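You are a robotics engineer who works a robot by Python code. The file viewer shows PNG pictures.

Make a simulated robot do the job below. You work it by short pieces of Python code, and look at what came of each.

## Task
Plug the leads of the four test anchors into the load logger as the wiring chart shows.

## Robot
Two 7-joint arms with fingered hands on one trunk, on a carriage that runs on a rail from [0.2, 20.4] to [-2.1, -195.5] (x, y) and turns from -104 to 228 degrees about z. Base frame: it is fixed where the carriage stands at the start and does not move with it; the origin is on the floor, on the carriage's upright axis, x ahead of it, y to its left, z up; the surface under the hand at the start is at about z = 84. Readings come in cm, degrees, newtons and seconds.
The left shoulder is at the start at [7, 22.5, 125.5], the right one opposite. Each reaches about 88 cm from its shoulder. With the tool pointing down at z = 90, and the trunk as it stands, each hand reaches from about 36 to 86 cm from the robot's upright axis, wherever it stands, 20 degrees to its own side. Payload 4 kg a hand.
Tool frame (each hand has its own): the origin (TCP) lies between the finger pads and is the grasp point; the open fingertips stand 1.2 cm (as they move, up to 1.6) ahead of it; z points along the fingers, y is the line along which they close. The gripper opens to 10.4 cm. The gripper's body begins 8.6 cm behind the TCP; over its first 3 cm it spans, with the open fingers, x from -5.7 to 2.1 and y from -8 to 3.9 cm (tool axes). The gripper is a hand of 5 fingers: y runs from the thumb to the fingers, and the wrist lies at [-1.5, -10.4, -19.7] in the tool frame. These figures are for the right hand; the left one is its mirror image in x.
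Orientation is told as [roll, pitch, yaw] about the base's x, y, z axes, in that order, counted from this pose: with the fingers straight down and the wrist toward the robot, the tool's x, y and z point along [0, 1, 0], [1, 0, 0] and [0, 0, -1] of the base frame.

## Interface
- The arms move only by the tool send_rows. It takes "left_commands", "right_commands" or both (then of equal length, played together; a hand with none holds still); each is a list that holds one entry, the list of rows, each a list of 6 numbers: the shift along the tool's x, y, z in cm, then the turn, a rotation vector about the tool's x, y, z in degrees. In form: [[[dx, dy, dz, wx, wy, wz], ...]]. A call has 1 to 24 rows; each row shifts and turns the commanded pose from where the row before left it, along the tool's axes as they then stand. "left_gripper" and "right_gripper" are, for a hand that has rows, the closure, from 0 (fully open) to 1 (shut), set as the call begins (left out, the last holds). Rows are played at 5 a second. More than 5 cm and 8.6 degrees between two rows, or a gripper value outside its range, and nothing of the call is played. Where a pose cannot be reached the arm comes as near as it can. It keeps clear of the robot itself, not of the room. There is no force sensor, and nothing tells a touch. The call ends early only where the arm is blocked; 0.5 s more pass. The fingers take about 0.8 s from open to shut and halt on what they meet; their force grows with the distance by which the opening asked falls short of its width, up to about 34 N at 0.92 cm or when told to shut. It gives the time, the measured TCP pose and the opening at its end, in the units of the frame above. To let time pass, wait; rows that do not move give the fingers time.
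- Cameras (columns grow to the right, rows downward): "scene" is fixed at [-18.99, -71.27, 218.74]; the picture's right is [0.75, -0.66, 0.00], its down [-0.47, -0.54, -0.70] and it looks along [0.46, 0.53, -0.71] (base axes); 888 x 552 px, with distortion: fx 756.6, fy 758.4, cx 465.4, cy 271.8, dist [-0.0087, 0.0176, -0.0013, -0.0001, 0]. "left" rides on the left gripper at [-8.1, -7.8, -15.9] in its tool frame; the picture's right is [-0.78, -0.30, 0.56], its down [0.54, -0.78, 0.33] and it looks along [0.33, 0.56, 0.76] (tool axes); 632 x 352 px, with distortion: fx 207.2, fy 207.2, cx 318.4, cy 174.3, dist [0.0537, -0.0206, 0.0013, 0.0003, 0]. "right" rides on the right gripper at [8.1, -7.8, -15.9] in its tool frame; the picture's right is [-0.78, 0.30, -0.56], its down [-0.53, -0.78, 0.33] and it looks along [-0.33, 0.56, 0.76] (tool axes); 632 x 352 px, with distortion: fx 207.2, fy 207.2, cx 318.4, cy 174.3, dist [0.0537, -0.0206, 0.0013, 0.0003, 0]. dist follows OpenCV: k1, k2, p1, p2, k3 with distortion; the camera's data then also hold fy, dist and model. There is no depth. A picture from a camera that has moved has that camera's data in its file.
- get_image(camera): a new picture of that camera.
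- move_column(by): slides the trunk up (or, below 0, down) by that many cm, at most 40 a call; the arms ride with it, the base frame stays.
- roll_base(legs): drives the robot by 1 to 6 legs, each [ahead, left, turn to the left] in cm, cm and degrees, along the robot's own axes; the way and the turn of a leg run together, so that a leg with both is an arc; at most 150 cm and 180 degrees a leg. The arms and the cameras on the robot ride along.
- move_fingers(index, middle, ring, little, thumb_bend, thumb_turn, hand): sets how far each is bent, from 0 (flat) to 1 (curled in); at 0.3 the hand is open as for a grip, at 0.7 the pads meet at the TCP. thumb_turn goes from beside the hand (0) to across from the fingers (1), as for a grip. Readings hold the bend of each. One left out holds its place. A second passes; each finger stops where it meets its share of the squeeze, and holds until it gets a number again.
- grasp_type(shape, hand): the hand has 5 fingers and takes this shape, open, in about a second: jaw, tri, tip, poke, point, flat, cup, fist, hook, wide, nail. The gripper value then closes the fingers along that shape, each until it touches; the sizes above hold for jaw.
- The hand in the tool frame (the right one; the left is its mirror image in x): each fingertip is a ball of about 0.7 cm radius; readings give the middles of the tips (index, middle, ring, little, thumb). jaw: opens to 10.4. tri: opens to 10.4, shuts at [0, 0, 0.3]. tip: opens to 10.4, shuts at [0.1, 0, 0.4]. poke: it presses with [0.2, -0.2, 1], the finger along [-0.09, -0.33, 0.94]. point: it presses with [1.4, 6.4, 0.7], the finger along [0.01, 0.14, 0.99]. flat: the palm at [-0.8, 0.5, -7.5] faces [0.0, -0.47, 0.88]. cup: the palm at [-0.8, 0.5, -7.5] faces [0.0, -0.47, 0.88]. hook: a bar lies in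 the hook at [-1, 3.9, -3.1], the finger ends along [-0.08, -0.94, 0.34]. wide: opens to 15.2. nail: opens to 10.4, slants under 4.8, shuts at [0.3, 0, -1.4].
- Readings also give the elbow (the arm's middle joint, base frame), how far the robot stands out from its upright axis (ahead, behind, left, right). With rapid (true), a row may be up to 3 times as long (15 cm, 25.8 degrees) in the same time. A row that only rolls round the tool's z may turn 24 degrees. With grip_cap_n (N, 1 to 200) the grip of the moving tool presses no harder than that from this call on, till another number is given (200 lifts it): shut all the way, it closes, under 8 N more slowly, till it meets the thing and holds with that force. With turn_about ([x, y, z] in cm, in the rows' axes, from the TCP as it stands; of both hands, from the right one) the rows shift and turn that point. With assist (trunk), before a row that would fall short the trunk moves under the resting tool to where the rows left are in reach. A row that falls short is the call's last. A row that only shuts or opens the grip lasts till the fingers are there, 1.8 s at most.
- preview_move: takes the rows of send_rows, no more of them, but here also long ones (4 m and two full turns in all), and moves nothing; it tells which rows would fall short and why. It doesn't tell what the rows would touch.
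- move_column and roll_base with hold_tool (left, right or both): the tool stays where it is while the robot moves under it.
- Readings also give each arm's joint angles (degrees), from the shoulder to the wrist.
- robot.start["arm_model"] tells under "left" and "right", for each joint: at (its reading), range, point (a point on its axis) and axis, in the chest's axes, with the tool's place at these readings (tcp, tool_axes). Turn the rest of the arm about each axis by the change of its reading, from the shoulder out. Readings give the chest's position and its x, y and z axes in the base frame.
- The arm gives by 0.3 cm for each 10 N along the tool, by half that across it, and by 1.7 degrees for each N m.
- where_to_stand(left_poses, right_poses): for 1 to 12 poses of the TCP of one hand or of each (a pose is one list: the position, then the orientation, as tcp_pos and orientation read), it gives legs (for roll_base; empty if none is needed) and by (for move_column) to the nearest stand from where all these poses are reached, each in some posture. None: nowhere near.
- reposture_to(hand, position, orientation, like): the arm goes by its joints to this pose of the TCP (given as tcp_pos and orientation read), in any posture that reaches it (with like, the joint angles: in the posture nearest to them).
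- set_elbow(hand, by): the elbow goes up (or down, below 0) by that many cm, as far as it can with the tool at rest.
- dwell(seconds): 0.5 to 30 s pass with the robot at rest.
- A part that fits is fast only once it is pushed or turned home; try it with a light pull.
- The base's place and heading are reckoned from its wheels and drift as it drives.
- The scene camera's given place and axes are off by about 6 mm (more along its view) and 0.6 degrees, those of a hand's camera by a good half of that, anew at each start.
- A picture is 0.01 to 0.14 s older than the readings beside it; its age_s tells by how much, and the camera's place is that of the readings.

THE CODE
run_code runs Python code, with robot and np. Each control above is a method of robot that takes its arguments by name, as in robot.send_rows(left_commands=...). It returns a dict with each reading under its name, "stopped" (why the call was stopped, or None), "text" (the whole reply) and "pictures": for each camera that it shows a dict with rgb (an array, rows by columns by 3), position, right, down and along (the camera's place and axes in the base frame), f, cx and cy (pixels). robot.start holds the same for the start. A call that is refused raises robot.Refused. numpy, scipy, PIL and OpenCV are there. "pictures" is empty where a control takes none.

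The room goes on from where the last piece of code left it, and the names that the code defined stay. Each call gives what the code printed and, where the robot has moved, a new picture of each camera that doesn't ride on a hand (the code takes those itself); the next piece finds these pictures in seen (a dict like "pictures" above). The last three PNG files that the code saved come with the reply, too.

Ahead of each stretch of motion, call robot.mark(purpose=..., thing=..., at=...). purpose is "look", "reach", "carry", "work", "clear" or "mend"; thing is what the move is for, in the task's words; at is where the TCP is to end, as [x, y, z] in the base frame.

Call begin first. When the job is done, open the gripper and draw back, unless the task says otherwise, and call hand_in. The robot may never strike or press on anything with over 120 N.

Request:
begin()

```text
The code runs in /workdir/runs/start0.
time_s: 0.0
left_tcp_pos: [42.08, 46.35, 113.99]
left_orientation: [0.0, 0.0, 0.0]
left_gripper_width: 10.36
left_shape: jaw
left_bend: [0.3, 0.3, 0.3, 0.3, 0.3, 0.97]
left_fingertips: [[-0.53, 5.75, 0.25], [1.13, 5.94, 0.44], [2.83, 6.01, -0.01], [4.29, 5.64, -1.87], [-0.03, -5.86, 0.21]]
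left_joint angles: [-7.2, 68.7, 40.1, 120.6, 74.0, -92.5, 15.9]
left_elbow: [7.04, 54.66, 114.13]
right_tcp_pos: [47.92, -6.74, 113.26]
right_orientation: [0.1, 0.1, 0.0]
right_gripper_width: 10.38
right_shape: jaw
right_bend: [0.3, 0.3, 0.3, 0.3, 0.3, 0.97]
right_fingertips: [[0.53, 5.88, 0.25], [-1.09, 5.86, 0.38], [-2.8, 5.9, -0.05], [-4.3, 5.72, -1.92], [0.04, -5.88, 0.24]]
right_joint angles: [78.1, 29.4, -62.8, 124.1, -126.5, 110.2, -102.3]
right_elbow: [36.73, -37.83, 120.13]
trunk travel left (down, up): [-75.0, 19.0]
robot x, y, heading: [-0.2, 0.04, 0.1]
stands out: [55.6, 22.8, 61.6, 217.7]
chest position: [0.05, 0.02, 125.57]
chest axes: [[1.0, 0.0, 0.0], [0.0, 1.0, 0.0], [0.0, 0.0, 1.0]]
at 0 s; pictures: scene
```

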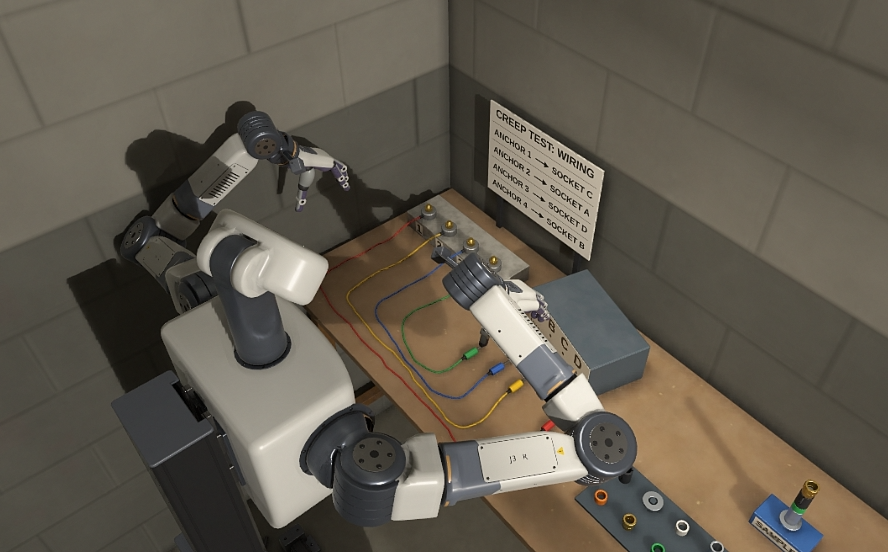

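```python
from PIL import Image
import cv2, json
print(robot.start.keys())
print({k:v for k,v in robot.start.items() if k not in('pictures','text')})
P={}
for c in ['scene','left','right']:
    r=robot.get_image(camera=c)
    print(r.keys(), r['text'])
    p=r['pictures'][c]; P[c]=p
    print({k:v for k,v in p.items() if k!='rgb'})
im=Image.fromarray(P['scene']['rgb']).crop((300,80,700,480)).resize((1400,1400),Image.LANCZOS); im.save('s.png')
Image.fromarray(P['left']['rgb']).resize((1264,704),Image.LANCZOS).save('l.png')
Image.fromarray(P['right']['rgb']).resize((1264,704),Image.LANCZOS).save('r.png')
```

```text
dict_keys(['stopped', 'text', 'time_s', 'left_tcp_pos', 'left_orientation', 'left_gripper_width', 'left_shape', 'left_bend', 'left_fingertips', 'left_joint angles', 'left_elbow', 'right_tcp_pos', 'right_orientation', 'right_gripper_width', 'right_shape', 'right_bend', 'right_fingertips', 'right_joint angles', 'right_elbow', 'trunk travel left (down, up)', 'robot x, y, heading', 'stands out', 'chest position', 'chest axes', 'pictures', 'arm_model'])
{'stopped': None, 'time_s': 0.0, 'left_tcp_pos': [42.08, 46.35, 113.99], 'left_orientation': [0.0, 0.0, 0.0], 'left_gripper_width': 10.36, 'left_shape': 'jaw', 'left_bend': [0.3, 0.3, 0.3, 0.3, 0.3, 0.97], 'left_fingertips': [[-0.53, 5.75, 0.25], [1.13, 5.94, 0.44], [2.83, 6.01, -0.01], [4.29, 5.64, -1.87], [-0.03, -5.86, 0.21]], 'left_joint angles': [-7.2, 68.7, 40.1, 120.6, 74.0, -92.5, 15.9], 'left_elbow': [7.04, 54.66, 114.13], 'right_tcp_pos': [47.92, -6.74, 113.26], 'right_orientation': [0.1, 0.1, 0.0], 'right_gripper_width': 10.38, 'right_shape': 'jaw', 'right_bend': [0.3, 0.3, 0.3, 0.3, 0.3, 0.97], 'right_fingertips': [[0.53, 5.88, 0.25], [-1.09, 5.86, 0.38], [-2.8, 5.9, -0.05], [-4.3, 5.72, -1.92], [0.04, -5.88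, 0.24]], 'right_joint angles': [78.1, 29.4, -62.8, 124.1, -126.5, 110.2, -102.3], 'right_elbow': [36.73, -37.83, 120.13], 'trunk travel left (down, up)': [-75.0, 19.0], 'robot x, y, heading': [-0.2, 0.04, 0.1], 'stands out': [55.6, 22.8, 61.6, 217.7], 'chest position': [0.05, 0.02, 125.57], 'chest axes': [[1.0, 0.0, 0.0], [0.0, 1.0, 0.0], [0.0, 0.0, 1.0]], 'arm_model': {'left': {'at': [-7.17, 68.75, 40.11, 120.62, 74.01, -92.54, 15.87], 'range': [[-66.0, 170.0], [-23.0, 147.0], [-147.0, 147.0], [2.0, 144.0], [-164.0, 164.0], [-115.0, 115.0], [-172.0, 172.0]], 'point': [[7.0, 15.5, 0.0], [7.0, 22.5, 0.0], [6.54, 32.01, -3.67], [7.13, 54.65, -11.23], [15.48, 53.69, -5.05], [31.59, 47.74, 8.3], [34.91, 47.74, 3.91]], 'axis': [[0.0, -1.0, 0.0], [0.9922, 0.0, -0.1248], [0.0452, -0.932, 0.3596], [0.5503, -0.2772, -0.7876], [-0.7405, 0.2737, -0.6137], [-0.2191, -0.9617, -0.1645], [-0.6019, 0.0006, 0.7986]], 'slides': [False, False, False, False, False, False, False], 'tcp': [42.04, 46.23, -11.42], 'tool_axes': [[0.0009, 1.0, -0.0001], [1.0, -0.0009, 0.0001], [0.0001, -0.0001, -1.0]]}, 'right': {'at': [78.14, 29.39, -62.81, 124.14, -126.54, 110.18, -102.34], 'range': [[-66.0, 170.0], [-23.0, 147.0], [-147.0, 147.0], [2.0, 144.0], [-164.0, 164.0], [-115.0, 115.0], [-172.0, 172.0]], 'point': [[7.0, -15.5, 0.0], [7.0, -22.5, 0.0], [15.69, -27.51, -1.83], [37.03, -37.63, -5.37], [38.54, -28.19, -1.21], [37.52, -8.24, 7.42], [40.83, -8.24, 3.02]], 'axis': [[0.0, -1.0, 0.0], [-0.2055, 0.0, -0.9787], [0.8527, -0.4907, -0.1791], [-0.0366, -0.3982, 0.9166], [-0.0472, 0.9169, 0.3964], [-0.7802, 0.2139, -0.5878], [0.6018, 0.0, -0.7987]], 'slides': [False, False, False, False, False, False, False], 'tcp': [47.96, -6.74, -12.31], 'tool_axes': [[0.0001, 1.0, 0.0001], [1.0, -0.0001, -0.0001],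 [-0.0001, 0.0001, -1.0]]}}}
dict_keys(['stopped', 'text', 'taken', 'pictures']) taken
{'position': array([-18.99, -71.27, 218.74]), 'right': array([ 0.7548, -0.656 ,  0.    ]), 'down': array([-0.4654, -0.5355, -0.7047]), 'along': array([ 0.4623,  0.5319, -0.7095]), 'f': 756.6, 'cx': 465.4, 'cy': 271.8, 'fy': 758.4, 'dist': array([-0.0087,  0.0176, -0.0013, -0.0001,  0.    ]), 'model': 'radial', 'age_s': 0.081}
dict_keys(['stopped', 'text', 'taken', 'pictures']) taken
{'position': array([ 34.13,  38.04, 130.01]), 'right': array([-0.2961, -0.7762, -0.5566]), 'down': array([-0.7758,  0.5354, -0.334 ]), 'along': array([ 0.5573,  0.3329, -0.7606]), 'f': 207.2, 'cx': 318.4, 'cy': 174.3, 'fy': 207.2, 'dist': array([ 0.0537, -0.0206,  0.0013,  0.0003,  0.    ]), 'model': 'radial', 'age_s': 0.051}
dict_keys(['stopped', 'text', 'taken', 'pictures']) taken
{'position': array([ 40.04,   1.3 , 129.08]), 'right': array([ 0.2953, -0.7767,  0.5563]), 'down': array([-0.7774, -0.5339, -0.3327]), 'along': array([ 0.5554, -0.3341, -0.7614]), 'f': 207.2, 'cx': 318.4, 'cy': 174.3, 'fy': 207.2, 'dist': array([ 0.0537, -0.0206,  0.0013,  0.0003,  0.    ]), 'model': 'radial', 'age_s': 0.052}
at 0 s; pictures: s.png, l.png, r.png
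```

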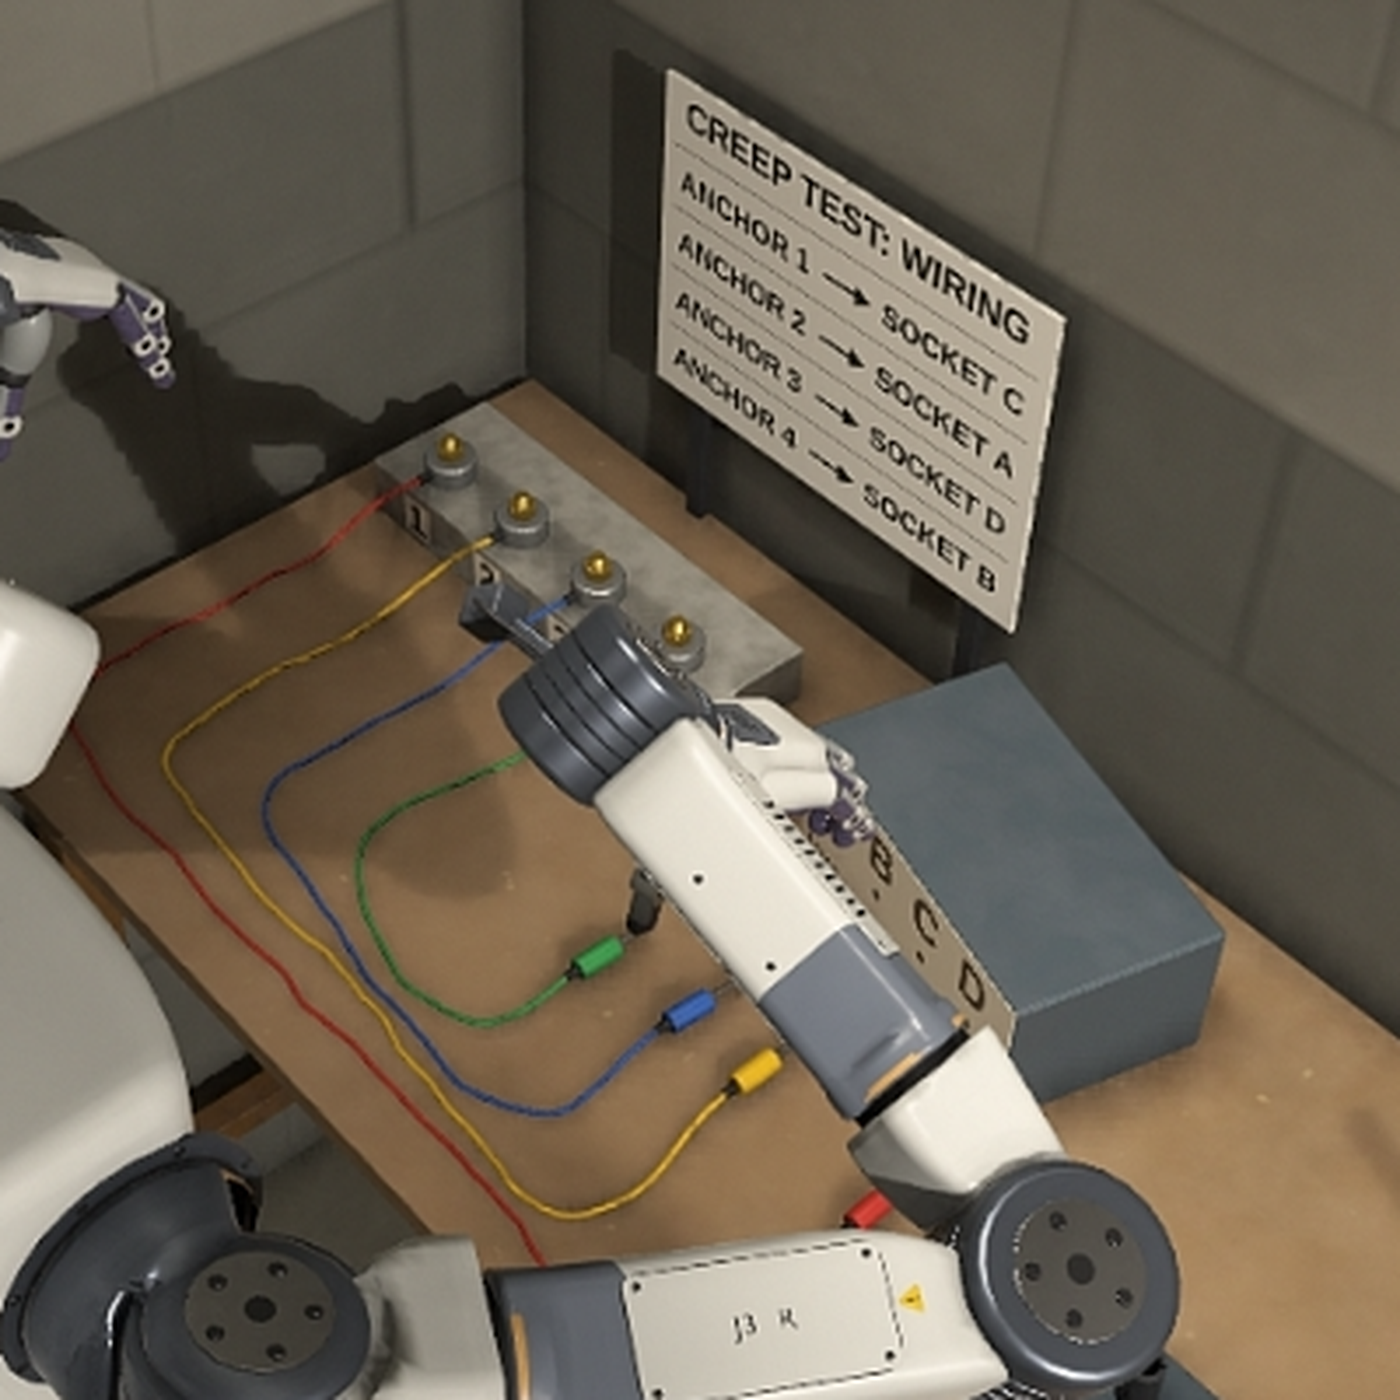

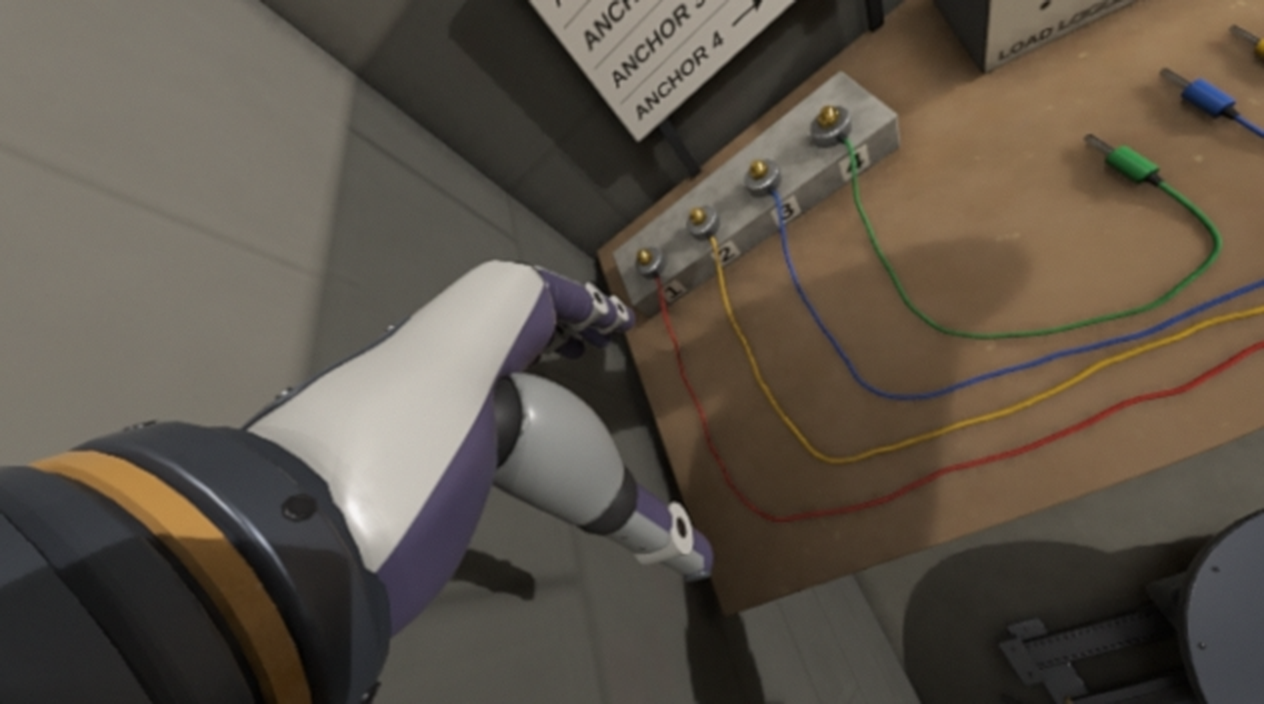

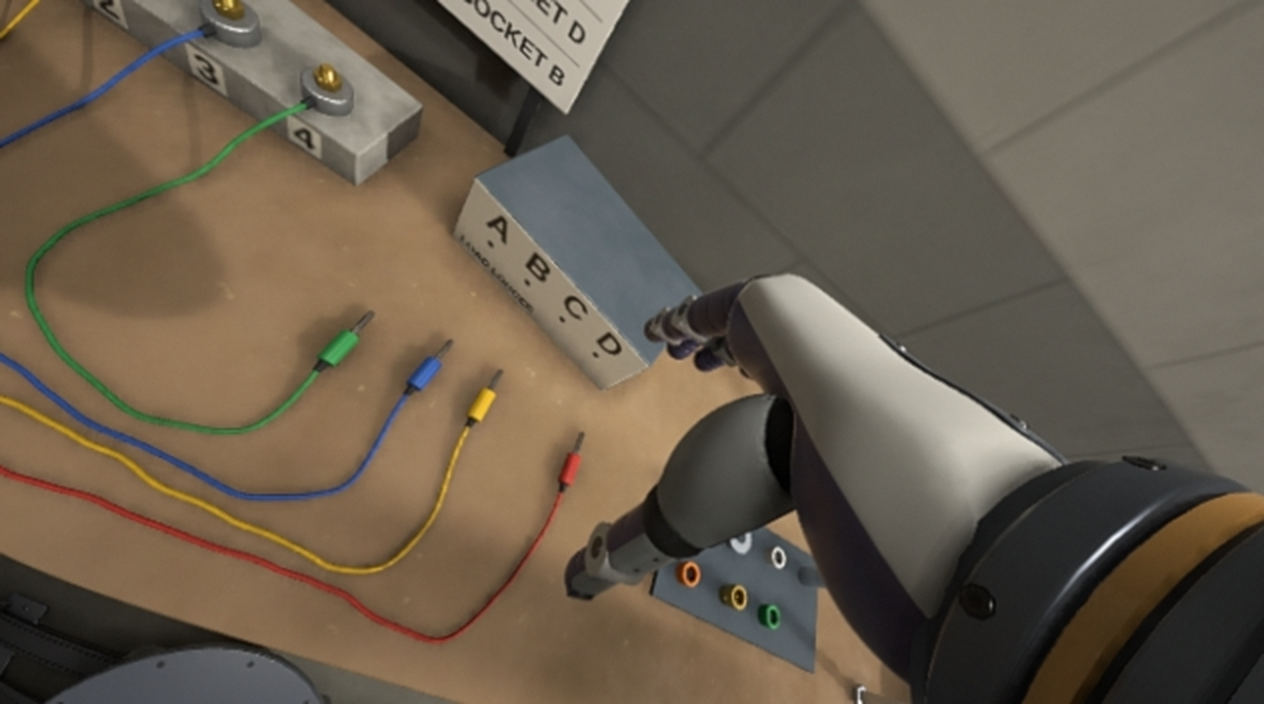

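```python
from scipy.spatial.transform import Rotation as Rot
np.set_printoptions(precision=2,suppress=True,linewidth=150)
from PIL import ImageDraw
def Kof(p): return np.array([[p['f'],0,p['cx']],[0,p.get('fy',p['f']),p['cy']],[0,0,1.]])
def Rc(p): return np.array([p['right'],p['down'],p['along']]).T
def ray(p,uv):
    n=cv2.undistortPoints(np.array([[uv]],float),Kof(p),np.array(p['dist'],float))[0,0]
    d=Rc(p)@np.array([n[0],n[1],1]); return np.array(p['position'],float),d/np.linalg.norm(d)
def onz(p,uv,z):
    o,d=ray(p,uv); return o+d*(z-o[2])/d[2]
def proj(p,X):
    X=np.atleast_2d(np.array(X,float)); c=(X-p['position'])@Rc(p)
    uv,_=cv2.projectPoints(c,np.zeros(3),np.zeros(3),Kof(p),np.array(p['dist'],float)); return uv[:,0]
def tri(obs):
    A=np.zeros((3,3));b=np.zeros(3);rs=[ray(p,uv) for p,uv in obs]
    for o,d in rs:
        M=np.eye(3)-np.outer(d,d);A+=M;b+=M@o
    X=np.linalg.solve(A,b)
    return X,[float(np.linalg.norm(np.cross(X-o,d))) for o,d in rs]
def zoom(p,box,s,name,marks=(),grid=10):
    x0,y0,x1,y1=box
    im=Image.fromarray(p['rgb']).crop(box).resize((int((x1-x0)*s),int((y1-y0)*s)),Image.BICUBIC)
    d=ImageDraw.Draw(im)
    if grid:
        for x in range((x0//grid+1)*grid,x1,grid):
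            X=(x-x0+.5)*s; d.line([X,0,X,8],fill='cyan'); d.text((X+2,8),str(x),fill='cyan')
        for y in range((y0//grid+1)*grid,y1,grid):
            Y=(y-y0+.5)*s; d.line([0,Y,8,Y],fill='cyan'); d.text((10,Y-4),str(y),fill='cyan')
    for m in marks:
        X=(m[0]-x0+.5)*s;Y=(m[1]-y0+.5)*s
        d.ellipse([X-2,Y-2,X+2,Y+2],fill='magenta')
    im.save(name)
zoom(P['right'],(140,50,370,260),6,'r.png')
zoom(P['left'],(440,0,632,120),7,'l.png')
zoom(P['scene'],(440,250,670,450),6,'s.png')
```

```text
at 0 s; pictures: r.png, l.png, s.png
```

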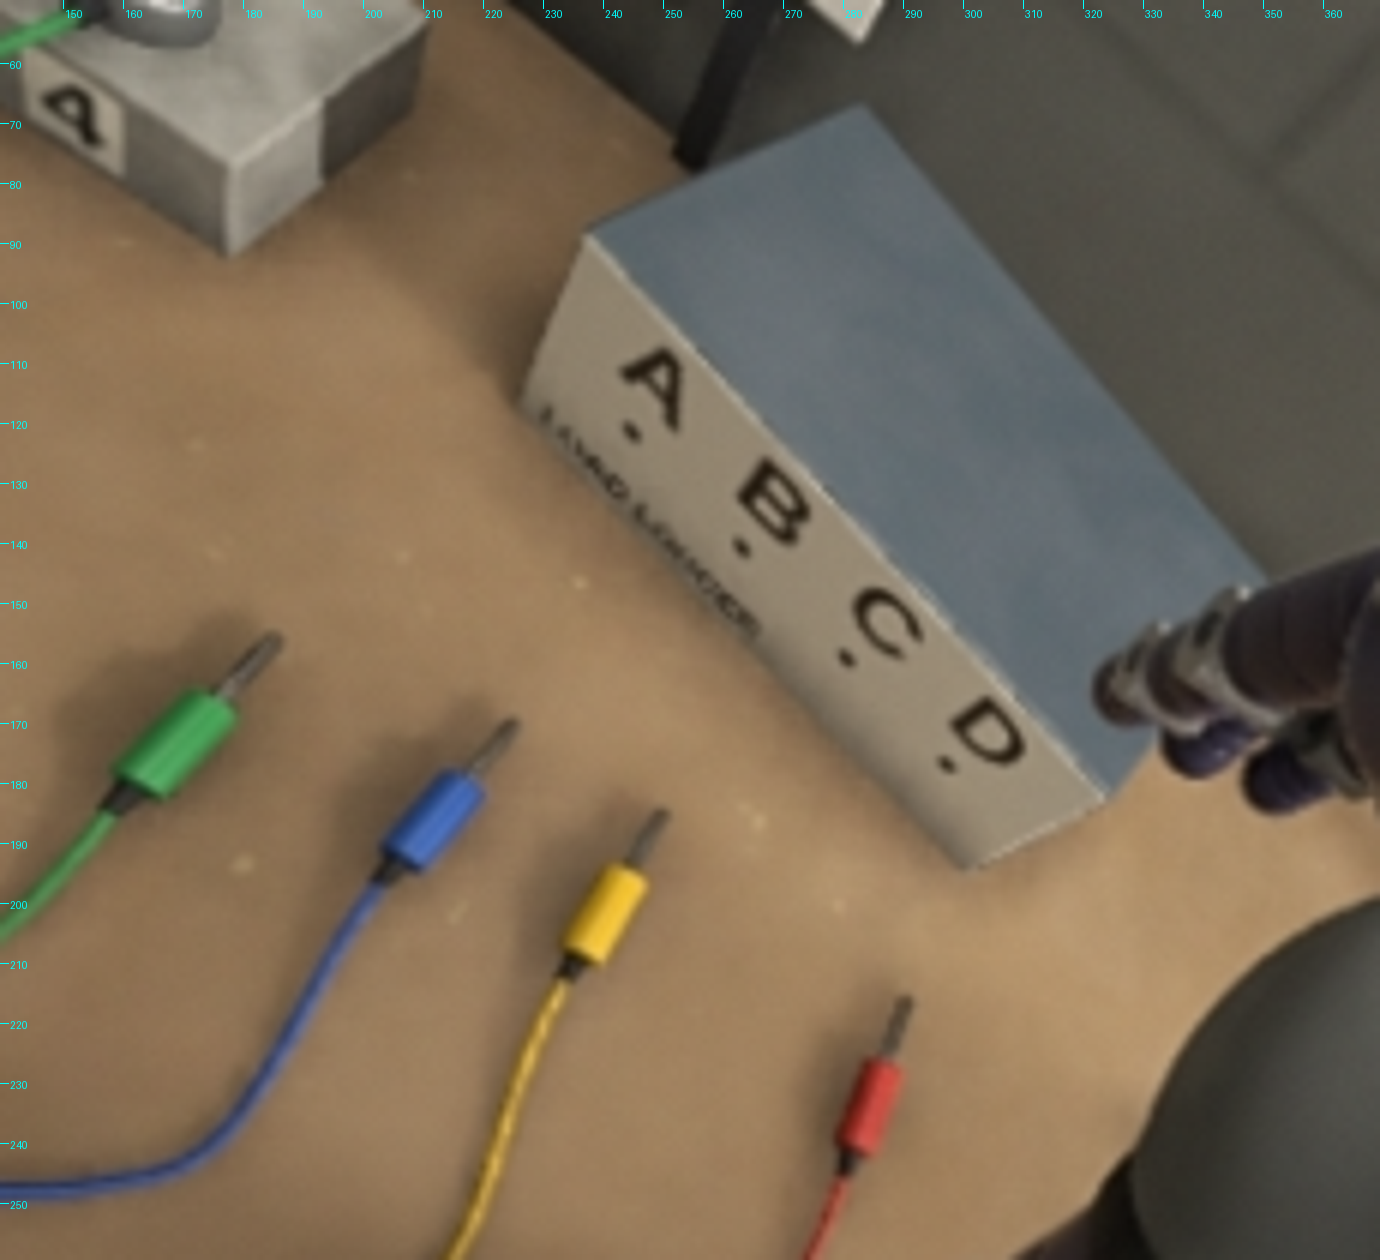

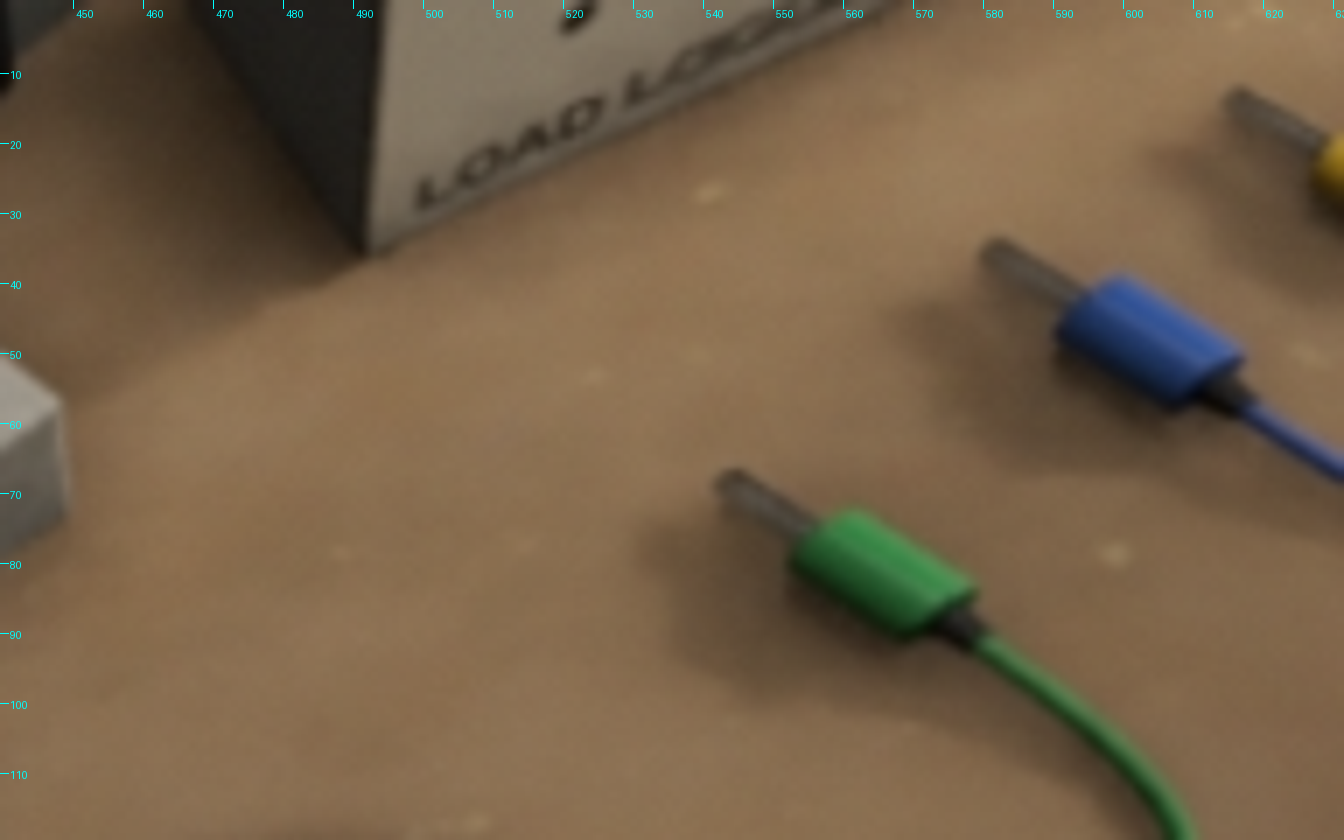

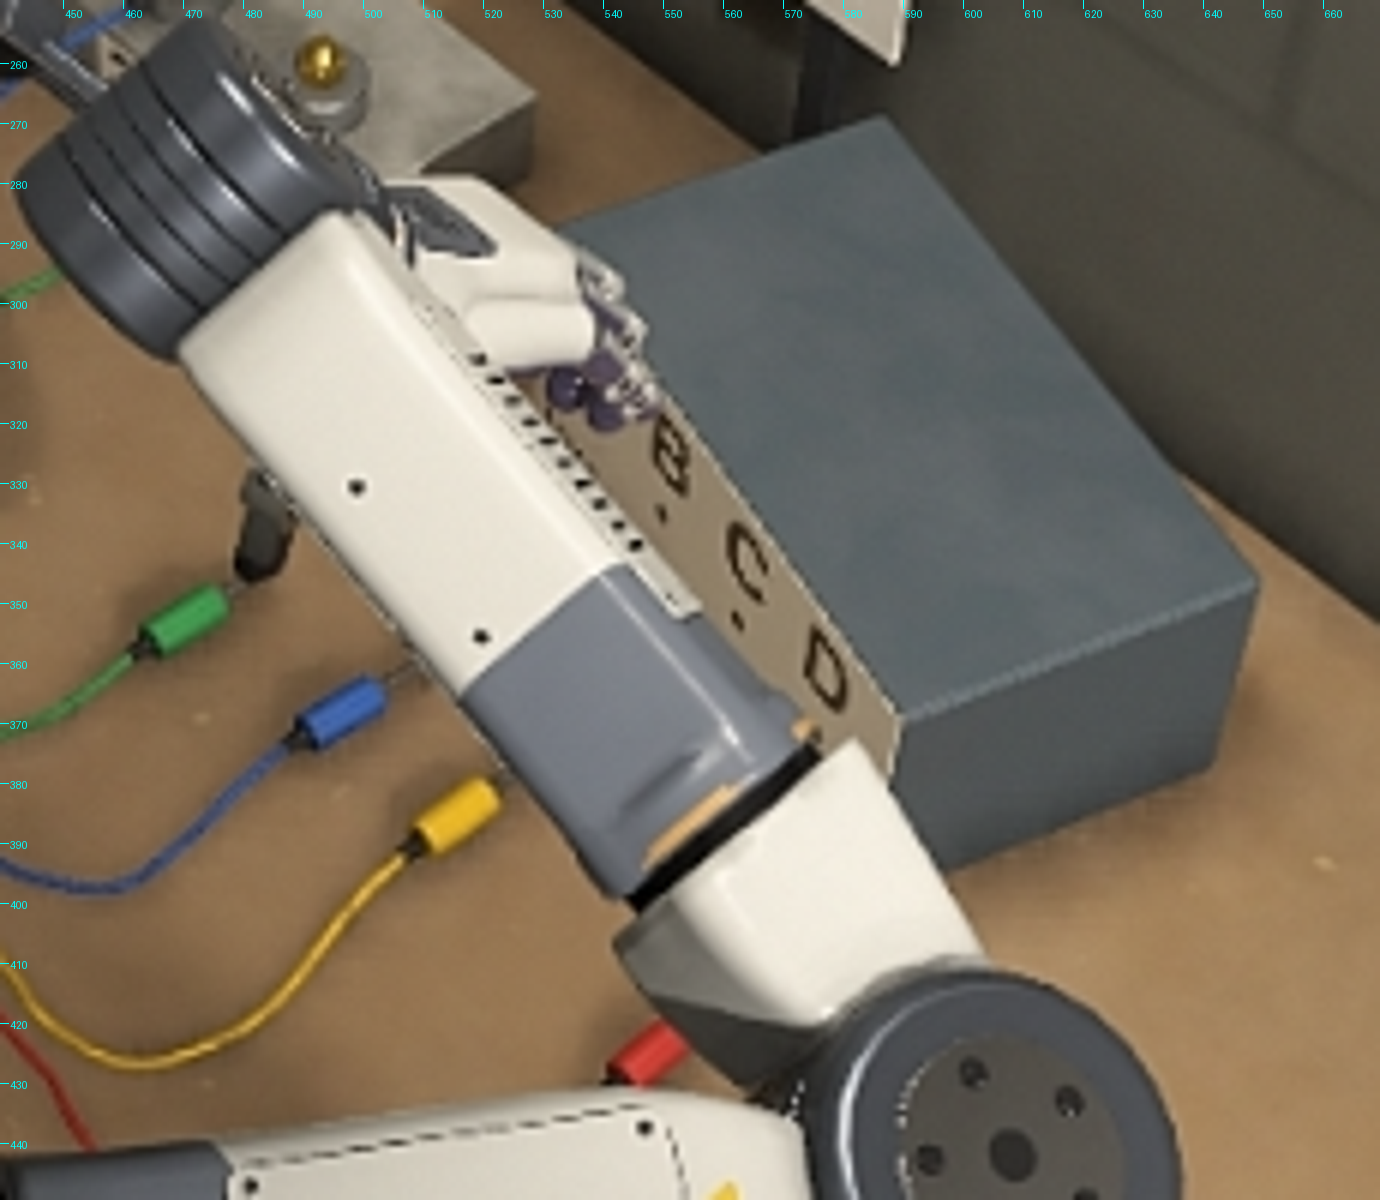

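```python
def z2p(box,s,X,Y): return (box[0]+X/s-.5, box[1]+Y/s-.5)
R_=lambda X,Y:(P['right'],z2p((140,50),6,X,Y))
L_=lambda X,Y:(P['left'],z2p((440,0),7,X,Y))
S_=lambda X,Y:(P['scene'],z2p((440,250),6,X,Y))
pts={
'A':[R_(631,432),L_(577,15)],
'B':[R_(741,547),S_(662,514)],
'C':[R_(847,657),S_(738,622)],
'D':[R_(946,765),S_(817,738)],
'botleft':[R_(518,405),L_(368,254)],
'topright':[R_(1107,798),S_(900,722)],
'backleft':[R_(862,100),S_(882,115)],
'gtip':[R_(277,636),L_(725,478)],
'gbody':[R_(177,744),L_(882,574),S_(184,620)],
'btip':[R_(513,722),L_(990,248)],
'bbody':[R_(434,820),L_(1150,340),S_(341,714)],
'ytip':[R_(663,812),L_(1233,96)],
'ybody':[R_(605,914),S_(456,816)],
'rbody':[R_(870,1106),S_(650,1052)],
'spot':[R_(243,864),L_(1115,553),S_(201,717)],
'spot2':[R_(580,582),L_(708,192)],
'g_back':[R_(110,810),L_(978,640),S_(135,655)],
'b_back':[R_(380,880),L_(1248,405),S_(288,745)],
'y_back':[R_(565,976),S_(403,853)],
}
for k,o in pts.items():
    X,e=tri(o);print(k,X,np.round(e,2))
for k,uv in dict(rtip=(906,997),rback=(846,1175),botright=(968,872)).items():
    print(k,onz(*R_(*uv),84.8),onz(*R_(*uv),84))
```

```text
A [69.76  4.75 89.43] [0.25 0.25]
B [68.07 -0.68 88.13] [0.65 0.65]
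C [66.55 -6.15 88.1 ] [0.68 0.68]
D [ 64.98 -11.65  87.93] [0.7 0.7]
botleft [71.12  8.84 84.79] [0.21 0.21]
topright [ 63.69 -15.84  94.14] [0.7 0.7]
backleft [84.17  4.47 95.07] [0.7 0.7]
gtip [58.07  9.57 85.15] [0.19 0.19]
gbody [53.43  9.54 84.41] [0.23 0.72 0.88]
btip [59.52  2.39 85.23] [0.2 0.2]
bbody [54.98  2.41 84.43] [0.29 0.74 0.96]
ytip [59.4  -3.52 85.19] [0.19 0.19]
ybody [54.94 -3.66 83.54] [0.5 0.5]
rbody [ 53.   -15.61  83.95] [0.64 0.64]
spot [51.34  6.14 83.53] [0.24 0.71 0.88]
spot2 [66.21  3.38 84.39] [0.23 0.23]
g_back [50.94  9.62 84.24] [0.27 0.68 0.81]
b_back [52.45  2.62 84.41] [0.32 0.65 0.87]
y_back [52.42 -3.56 83.4 ] [0.52 0.52]
rtip [ 57.77 -15.19  84.8 ] [ 58.09 -15.49  84.  ]
rback [ 50.83 -15.71  84.8 ] [ 51.02 -16.01  84.  ]
botright [ 63.9 -15.6  84.8] [ 64.33 -15.91  84.  ]
at 0 s; pictures: none, as the robot has not moved
```

```python
S=P['scene']
for k,uv in dict(backleftcorner=(451,189),front1=(423,432),front2=(310,312),front3=(520,545),back=(870,515),plate1=(575,500),plate2=(620,468),plate3=(725,548),sample=(790,535),leftedge=(325,252)).items():
    print(k,onz(S,uv,83.8))
print('front-left corner',onz(P['left'],(362,307),84), 'back-left',onz(P['left'],(298,127),84))
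AM=robot.start['arm_model']
def fk(h,q):
    m=AM[h];R=np.eye(3);t=np.zeros(3);pts=[];axs=[]
    for i in range(7):
        a=np.array(m['axis'][i]);a=a/np.linalg.norm(a);p=np.array(m['point'][i])
        pts.append(R@p+t);axs.append(R@a)
        Ri=Rot.from_rotvec(a*np.radians(q[i]-m['at'][i])).as_matrix()
        t=R@(p-Ri@p)+t;R=R@Ri
    return R@np.array(m['tcp'])+t,R@np.array(m['tool_axes']).T,np.array(pts),np.array(axs)
R0=np.array([[0,1,0],[1,0,0],[0,0,-1.]]).T
def o2R(o): return Rot.from_euler('xyz',o,degrees=True).as_matrix()@R0
def R2o(R): return Rot.from_matrix(R@R0.T).as_euler('xyz',degrees=True)
def Rz(a): return Rot.from_euler('z',a,degrees=True).as_matrix()
def graspR(h,yaw,tilt):
    th=np.radians(tilt); z=np.array([np.sin(th),0,-np.cos(th)]); y=np.array([0,1. if h=='left' else -1.,0])
    return Rz(yaw)@np.array([np.cross(y,z),y,z]).T
def ik(h,pos,R,q0,base=(0,0,0),cz=125.57,it=60,w=0.0):
    Rb=Rz(base[2]);pos=Rb.T@(np.array(pos)-np.array([base[0],base[1],cz]));R=Rb.T@R
    q=np.array(q0,float);rg=np.array(AM[h]['range']);mid=rg.mean(1);half=(rg[:,1]-rg[:,0])/2
    for _ in range(it):
        p,Rq,pts,axs=fk(h,q)
        e=np.r_[pos-p,20*Rot.from_matrix(R@Rq.T).as_rotvec()]
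        J=np.vstack([np.cross(axs,p-pts).T,20*axs.T])
        Ji=J.T@np.linalg.inv(J@J.T+1.0*np.eye(6))
        dq=Ji@e
        if w and _<it-8: dq+=(np.eye(7)-np.linalg.pinv(J)@J)@(-w*((q-mid)/half)**5)
        dq=np.degrees(dq);dq*=min(1,15/max(1e-9,abs(dq).max()))
        q=np.clip(q+dq,rg[:,0],rg[:,1])
    p,Rq,pts,axs=fk(h,q)
    err=np.linalg.norm(np.r_[pos-p,20*Rot.from_matrix(R@Rq.T).as_rotvec()])
    return q,err,(Rb@pts.T).T+np.array([base[0],base[1],cz])
tg={'g':((53.4,9.5,85.5),0),'b':((55,2.4,85.5),0),'y':((55,-3.6,85.5),0),'r':((53,-15.6,85.5),4),'A':((68,5.2,89.3),-16),'D':((63.3,-11.2,89.3),-16)}
for h,base in [('left',(0,0,0)),('left',(0,-20,0)),('left',(0,-35,0)),('left',(0,-20,-20)),('right',(0,0,0)),('right',(0,10,15))]:
    print(h,base)
    for k,(p,yaw) in tg.items():
        q,e,pts=ik(h,p,graspR(h,yaw,20),AM[h]['at'],base,w=.3)
        print(' ',k,np.round(q),round(e,2),'elbow',pts[3],'wrist',pts[5])
```

```text
backleftcorner [87.4  57.32 83.8 ]
front1 [31.55  0.31 83.8 ]
front2 [32.05 44.04 83.8 ]
front3 [ 29.84 -30.52  83.8 ]
back [ 84.34 -70.09  83.8 ]
plate1 [ 44.16 -30.98  83.8 ]
plate2 [ 56.05 -32.12  83.8 ]
plate3 [ 58.02 -55.82  83.8 ]
sample [ 69.31 -62.3   83.8 ]
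leftedge [46.29 59.08 83.8 ]
front-left corner [34.56 59.61 84.  ] back-left [89.87 59.02 84.  ]
left (0, 0, 0)
  g [  16.  -16.  -24.   89.  -51. -105.  109.] 0.0 elbow [17.46 12.44 94.76] wrist [ 45.23  -0.94 103.52]
  b [  24.  -19.  -31.   75.  -46. -108.  119.] 0.0 elbow [21.27 10.23 97.19] wrist [ 46.83  -8.04 103.52]
  y [  31.  -23.  -39.   63.  -38. -111.  130.] 0.0 elbow [24.1   8.25 99.8 ] wrist [ 46.83 -14.04 103.52]
  r [  51.  -23.  -64.   31.    0. -111.  158.] 15.81 elbow [ 31.24   7.56 106.89] wrist [ 51.66 -15.69  98.52]
  A [ 47.  -6. -43.  60. -15. -98. 115.] 0.0 elbow [ 32.59  17.53 103.66] wrist [ 57.27  -2.59 107.32]
  D [ 61. -23. -69.  34.   8. -96. 136.] 2.48 elbow [ 33.97   7.5  111.17] wrist [ 53.67 -17.39 106.7 ]
left (0, -20, 0)
  g [ 10.  -4.  -3. 103. -41. -94.  89.] 0.0 elbow [15.13  0.21 92.58] wrist [ 45.24  -0.95 103.52]
  b [ 14.  -8. -11.  97. -46. -98.  96.] 0.0 elbow [16.94 -2.49 93.38] wrist [ 46.83  -8.05 103.52]
  y [  15.  -11.  -17.   93.  -48. -101.  102.] 0.0 elbow [17.65 -4.78 94.05] wrist [ 46.83 -14.05 103.52]
  r [  19.  -20.  -28.   80.  -51. -109.  118.] 0.0 elbow [ 19.02 -10.16  96.33] wrist [ 45.58 -26.59 103.52]
  A [ 36.  10. -23.  78. -16. -91.  95.] 0.0 elbow [28.03  7.81 99.31] wrist [ 57.27  -2.59 107.32]
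  D [  33.   -7.  -30.   79.  -31. -100.  102.] 0.0 elbow [26.56 -2.64 98.17] wrist [ 52.57 -18.99 107.32]
left (0, -35, 0)
  g [ 11.  11.  10. 100. -24. -87.  82.] 0.0 elbow [15.25 -5.71 93.23] wrist [ 45.24  -0.95 103.52]
  b [ 13.   3.   5.  99. -33. -90.  85.] 0.0 elbow [ 16.66 -10.39  92.98] wrist [ 46.84  -8.05 103.52]
  y [ 13.  -2.  -1. 100. -39. -93.  89.] 0.0 elbow [ 16.59 -13.69  92.91] wrist [ 46.84 -14.05 103.52]
  r [  12.  -12.  -13.   97.  -51. -101.  101.] 0.0 elbow [ 15.9  -19.77  93.51] wrist [ 45.58 -26.59 103.52]
  A [ 35.  28. -21.  76.  -1. -82.  91.] 0.0 elbow [ 26.13   2.62 101.8 ] wrist [ 57.27  -2.59 107.32]
  D [ 27.   6. -17.  90. -24. -95.  90.] 0.0 elbow [23.97 -9.76 96.17] wrist [ 52.57 -18.99 107.32]
left (0, -20, -20)
  g [ -0.  -3.  23. 117. -39. -92.  84.] 0.0 elbow [15.55 -2.93 91.58] wrist [ 45.24  -0.95 103.52]
  b [  4.  -7.  13. 113. -46. -96.  90.] 0.0 elbow [17.01 -5.96 91.95] wrist [ 46.84  -8.05 103.52]
  y [  6. -10.   6. 110. -52. -99.  95.] 0.0 elbow [17.34 -8.26 92.39] wrist [ 46.84 -14.05 103.52]
  r [  10.  -17.   -7.   99.  -61. -108.  110.] 0.0 elbow [ 17.82 -13.66  94.05] wrist [ 45.58 -26.59 103.52]
  A [ 17.  15.   9.  97. -23. -93.  83.] 0.0 elbow [28.29  3.06 94.84] wrist [ 57.27  -2.59 107.32]
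  D [ 19.  -7.   0.  99. -46. -98.  87.] 0.0 elbow [24.92 -9.37 94.26] wrist [ 52.57 -18.99 107.32]
right (0, 0, 0)
  g [  74.  -22. -114.   51. -116.  101.   -4.] 0.0 elbow [ 36.41  -8.18 116.11] wrist [ 45.25  19.95 103.53]
  b [  79.  -10. -117.   66. -113.   97.   -0.] 0.0 elbow [ 39.31 -14.6  118.28] wrist [ 46.85  12.85 103.53]
  y [  82.   -1. -120.   77. -113.   95.    3.] 0.0 elbow [ 40.48 -19.98 119.87] wrist [ 46.85   6.85 103.52]
  r [  85.   19. -123.   98. -124.   93.    3.] 0.0 elbow [ 39.44 -31.97 121.36] wrist [ 44.14  -5.75 103.52]
  A [  75.  -23. -107.   21. -118.   95.  -19.] 4.49 elbow [ 36.38  -7.45 117.22] wrist [ 59.35  13.04 108.25]
  D [  84.    2. -116.   59. -108.   97.   -6.] 0.0 elbow [ 40.74 -21.97 120.97] wrist [ 58.34   1.09 107.33]
right (0, 10, 15)
  g [  85.   12. -123.   90. -108.   96.   16.] 0.0 elbow [ 46.22  -6.63 121.43] wrist [ 45.25  19.95 103.52]
  b [  85.   24. -122.   97. -115.   96.   13.] 0.0 elbow [ 46.18 -13.71 121.46] wrist [ 46.85  12.85 103.52]
  y [  83.   35. -121.  103. -122.   96.   10.] 0.0 elbow [ 44.84 -19.89 121.09] wrist [ 46.85   6.85 103.52]
  r [  73.   60. -112.  115. -141.   96.   -3.] 0.0 elbow [ 37.08 -32.74 119.32] wrist [ 44.14  -5.75 103.53]
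  A [  83.   12. -115.   56. -106.   98.   -5.] 0.0 elbow [ 46.09  -6.16 120.78] wrist [ 63.04  17.49 107.33]
  D [  86.   41. -116.   87. -115.   96.    1.] 0.0 elbow [ 43.91 -22.98 122.81] wrist [ 58.34   1.09 107.33]
at 0 s; pictures: none, as the robot has not moved
```

```python
zoom(P['left'],(140,10,360,190),6,'l.png')
zoom(P['scene'],(340,40,520,260),6,'s.png')
X,e=tri([(P['left'],(178,41)),(S,(450,65))]);print('corner at paint line',X,e)
for k,(a,b) in dict(an1=((324,129),(428.5,208)),an4=((414,58),(493.5,260))).items():
    print(k,*tri([(P['left'],a),(S,b)]))
```

```text
corner at paint line [ 89.64  60.27 121.21] [0.7755788962532625, 0.7755788962533381]
an1 [72.57 48.4  91.59] [0.6197687882753937, 0.6197687882753852]
an4 [72.8  23.45 91.25] [0.8156976499577047, 0.8156976499576887]
at 0 s; pictures: l.png, s.png
```

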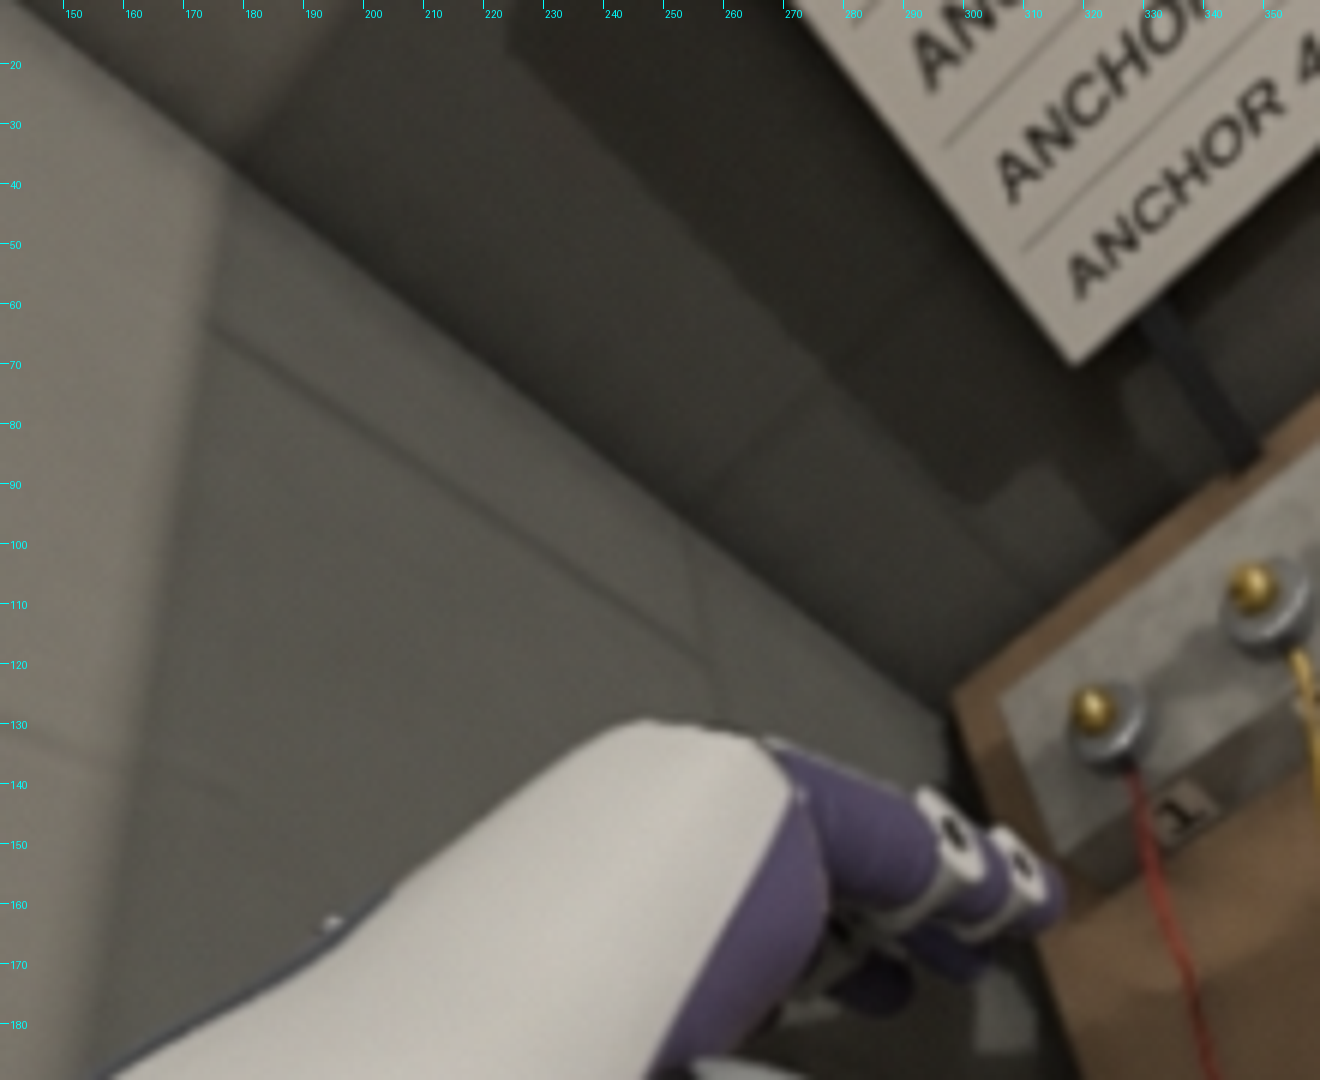

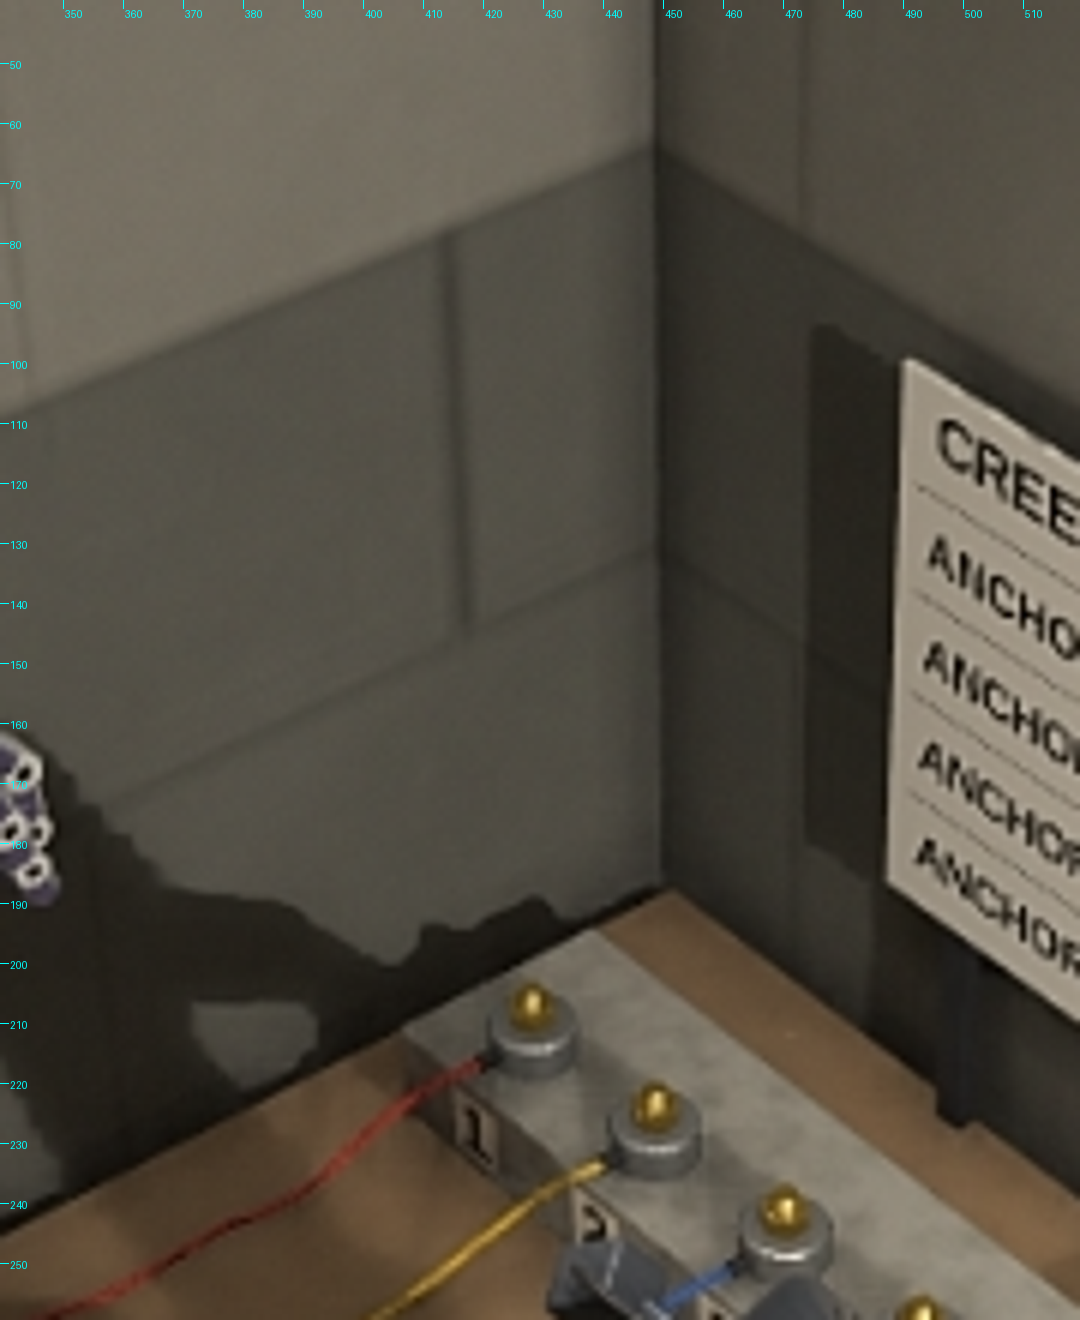

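```python
from scipy.optimize import least_squares, minimize
def orth(M):
    U,_,V=np.linalg.svd(M);return U@V
CAM={'right':(np.array([8.1,-7.8,-15.9]),orth(np.array([[-0.78,0.30,-0.56],[-0.53,-0.78,0.33],[-0.33,0.56,0.76]]).T)),
     'left':(np.array([-8.1,-7.8,-15.9]),orth(np.array([[-0.78,-0.30,0.56],[0.54,-0.78,0.33],[0.33,0.56,0.76]]).T))}
def fakecam(h,pos,R):
    t,Q=CAM[h];W=R@Q
    return dict(position=pos+R@t,right=W[:,0],down=W[:,1],along=W[:,2],f=207.2,cx=318.4,cy=174.3,dist=P['right']['dist'])
base=(-0.4,-38,0)
T=np.array([[69.7,4.7,88.8],[65,-11.7,88.8],[57,-9,88.8],[55,2.4,85],[53,-15.6,85]])
hp=np.array([[0.6,5.9,0.3,1],[-4.3,5.7,-1.9,1],[0,-6,.2,1],[1,7,-5,1.2],[-5,6,-6,1.2],[0,-5,-8,2.5],[-1.5,-10.4,-19.7,6],[-1.5,-7,-15.3,5],[8.1,-7.8,-15.9,2.5]])
c0=np.array([49,-39,100.])
def cost(rv):
    R=Rot.from_rotvec(rv).as_matrix()@R0;pos=c0-R@CAM['right'][0]
    uv=proj(fakecam('right',pos,R),T);W=hp[:,:3]@R.T+pos
    c=np.sum(rv**2)
    c+=np.sum(np.maximum(0,uv[:,0]-255)**2+np.maximum(0,40-uv[:,0])**2+np.maximum(0,35-uv[:,1])**2+np.maximum(0,uv[:,1]-320)**2)/100
    c+=np.sum(np.maximum(0,91+hp[:,3]-W[:,2])**2)
    c+=np.sum(np.maximum(0,W[:,1]+hp[:,3]+25)**2)
    return c
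best=min((minimize(cost,np.random.RandomState(i).randn(3)*.6,method='Nelder-Mead') for i in range(8)),key=lambda r:r.fun)
Robs=Rot.from_rotvec(best.x).as_matrix()@R0;pobs=c0-Robs@CAM['right'][0]
print(best.fun,np.degrees(np.linalg.norm(best.x)),pobs,R2o(Robs));print(proj(fakecam('right',pobs,Robs),T));print(hp[:,:3]@Robs.T+pobs)
q,e,pts=ik('right',pobs,Robs,AM['right']['at'],base,w=.1);print(q,e,pts[3],pts[5])
tg={'g':((53.4,9.5,85.5),0),'b':((55,2.4,85.5),0),'y':((55,-3.6,85.5),0),'r':((53,-15.6,85.5),4),'A':((68,5.2,89.3),-16),'D':((63.3,-11.2,89.3),-16)}
for k,(p,yaw) in tg.items():
    q,e,pts=ik('left',p,graspR('left',yaw,12),AM['left']['at'],base,w=.3)
    print(' ',k,np.round(q),round(e,2),'elbow',pts[3],'wrist',pts[5])
print(robot.where_to_stand(left_poses=[list(p)+list(R2o(graspR('left',yaw,12))) for p,yaw in tg.values()])['text'])
```

```text
1.610799718958216 72.53206411999486 [ 66.58 -31.65  96.  ] [-20.2  -41.14  66.08]
[[202.28  88.52]
 [198.63 124.65]
 [128.45  67.77]
 [ 86.95  34.92]
 [ 39.82  97.98]]
[[ 68.1  -27.11  99.51]
 [ 70.54 -31.06 102.21]
 [ 64.86 -35.69  91.91]
 [ 65.13 -28.36 103.88]
 [ 68.85 -33.   105.49]
 [ 60.53 -38.48  98.36]
 [ 53.41 -48.05 103.47]
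 [ 56.94 -43.84 102.6 ]
 [ 49.   -39.   100.  ]]
[  54.43   23.7   -73.84   79.8  -156.51    5.35 -160.17] 2.0682203094750712e-14 [ 32.87 -72.4  107.47] [ 53.38 -48.09 103.46]
  g [ 16.  26.  -1.  93. -11. -95.  88.] 0.0 elbow [16.76 -0.85 96.55] wrist [ 47.82  -0.95 104.48]
  b [ 18.  11.   1.  93. -26. -97.  84.] 0.0 elbow [18.95 -8.7  94.57] wrist [ 49.42  -8.05 104.48]
  y [ 18.  -0.   3.  94. -38. -97.  81.] 0.0 elbow [ 19.19 -15.53  93.93] wrist [ 49.42 -14.05 104.48]
  r [  17.  -12.   -6.   94.  -50. -104.   91.] 0.0 elbow [ 17.95 -22.98  94.35] wrist [ 48.16 -26.41 104.48]
  A [ 44.  31. -30.  67.   7. -84.  88.] 0.0 elbow [ 28.19   1.38 105.35] wrist [ 59.76  -3.3  108.28]
  D [  34.   15.  -26.   84.  -12. -101.   92.] 0.0 elbow [26.75 -7.7  99.24] wrist [ 55.06 -19.7  108.28]
legs: [[-0.07, -6.69, 0.0], [0.0, 0.0, -30.0]]
by: 0.0
at 0 s; pictures: scene
```

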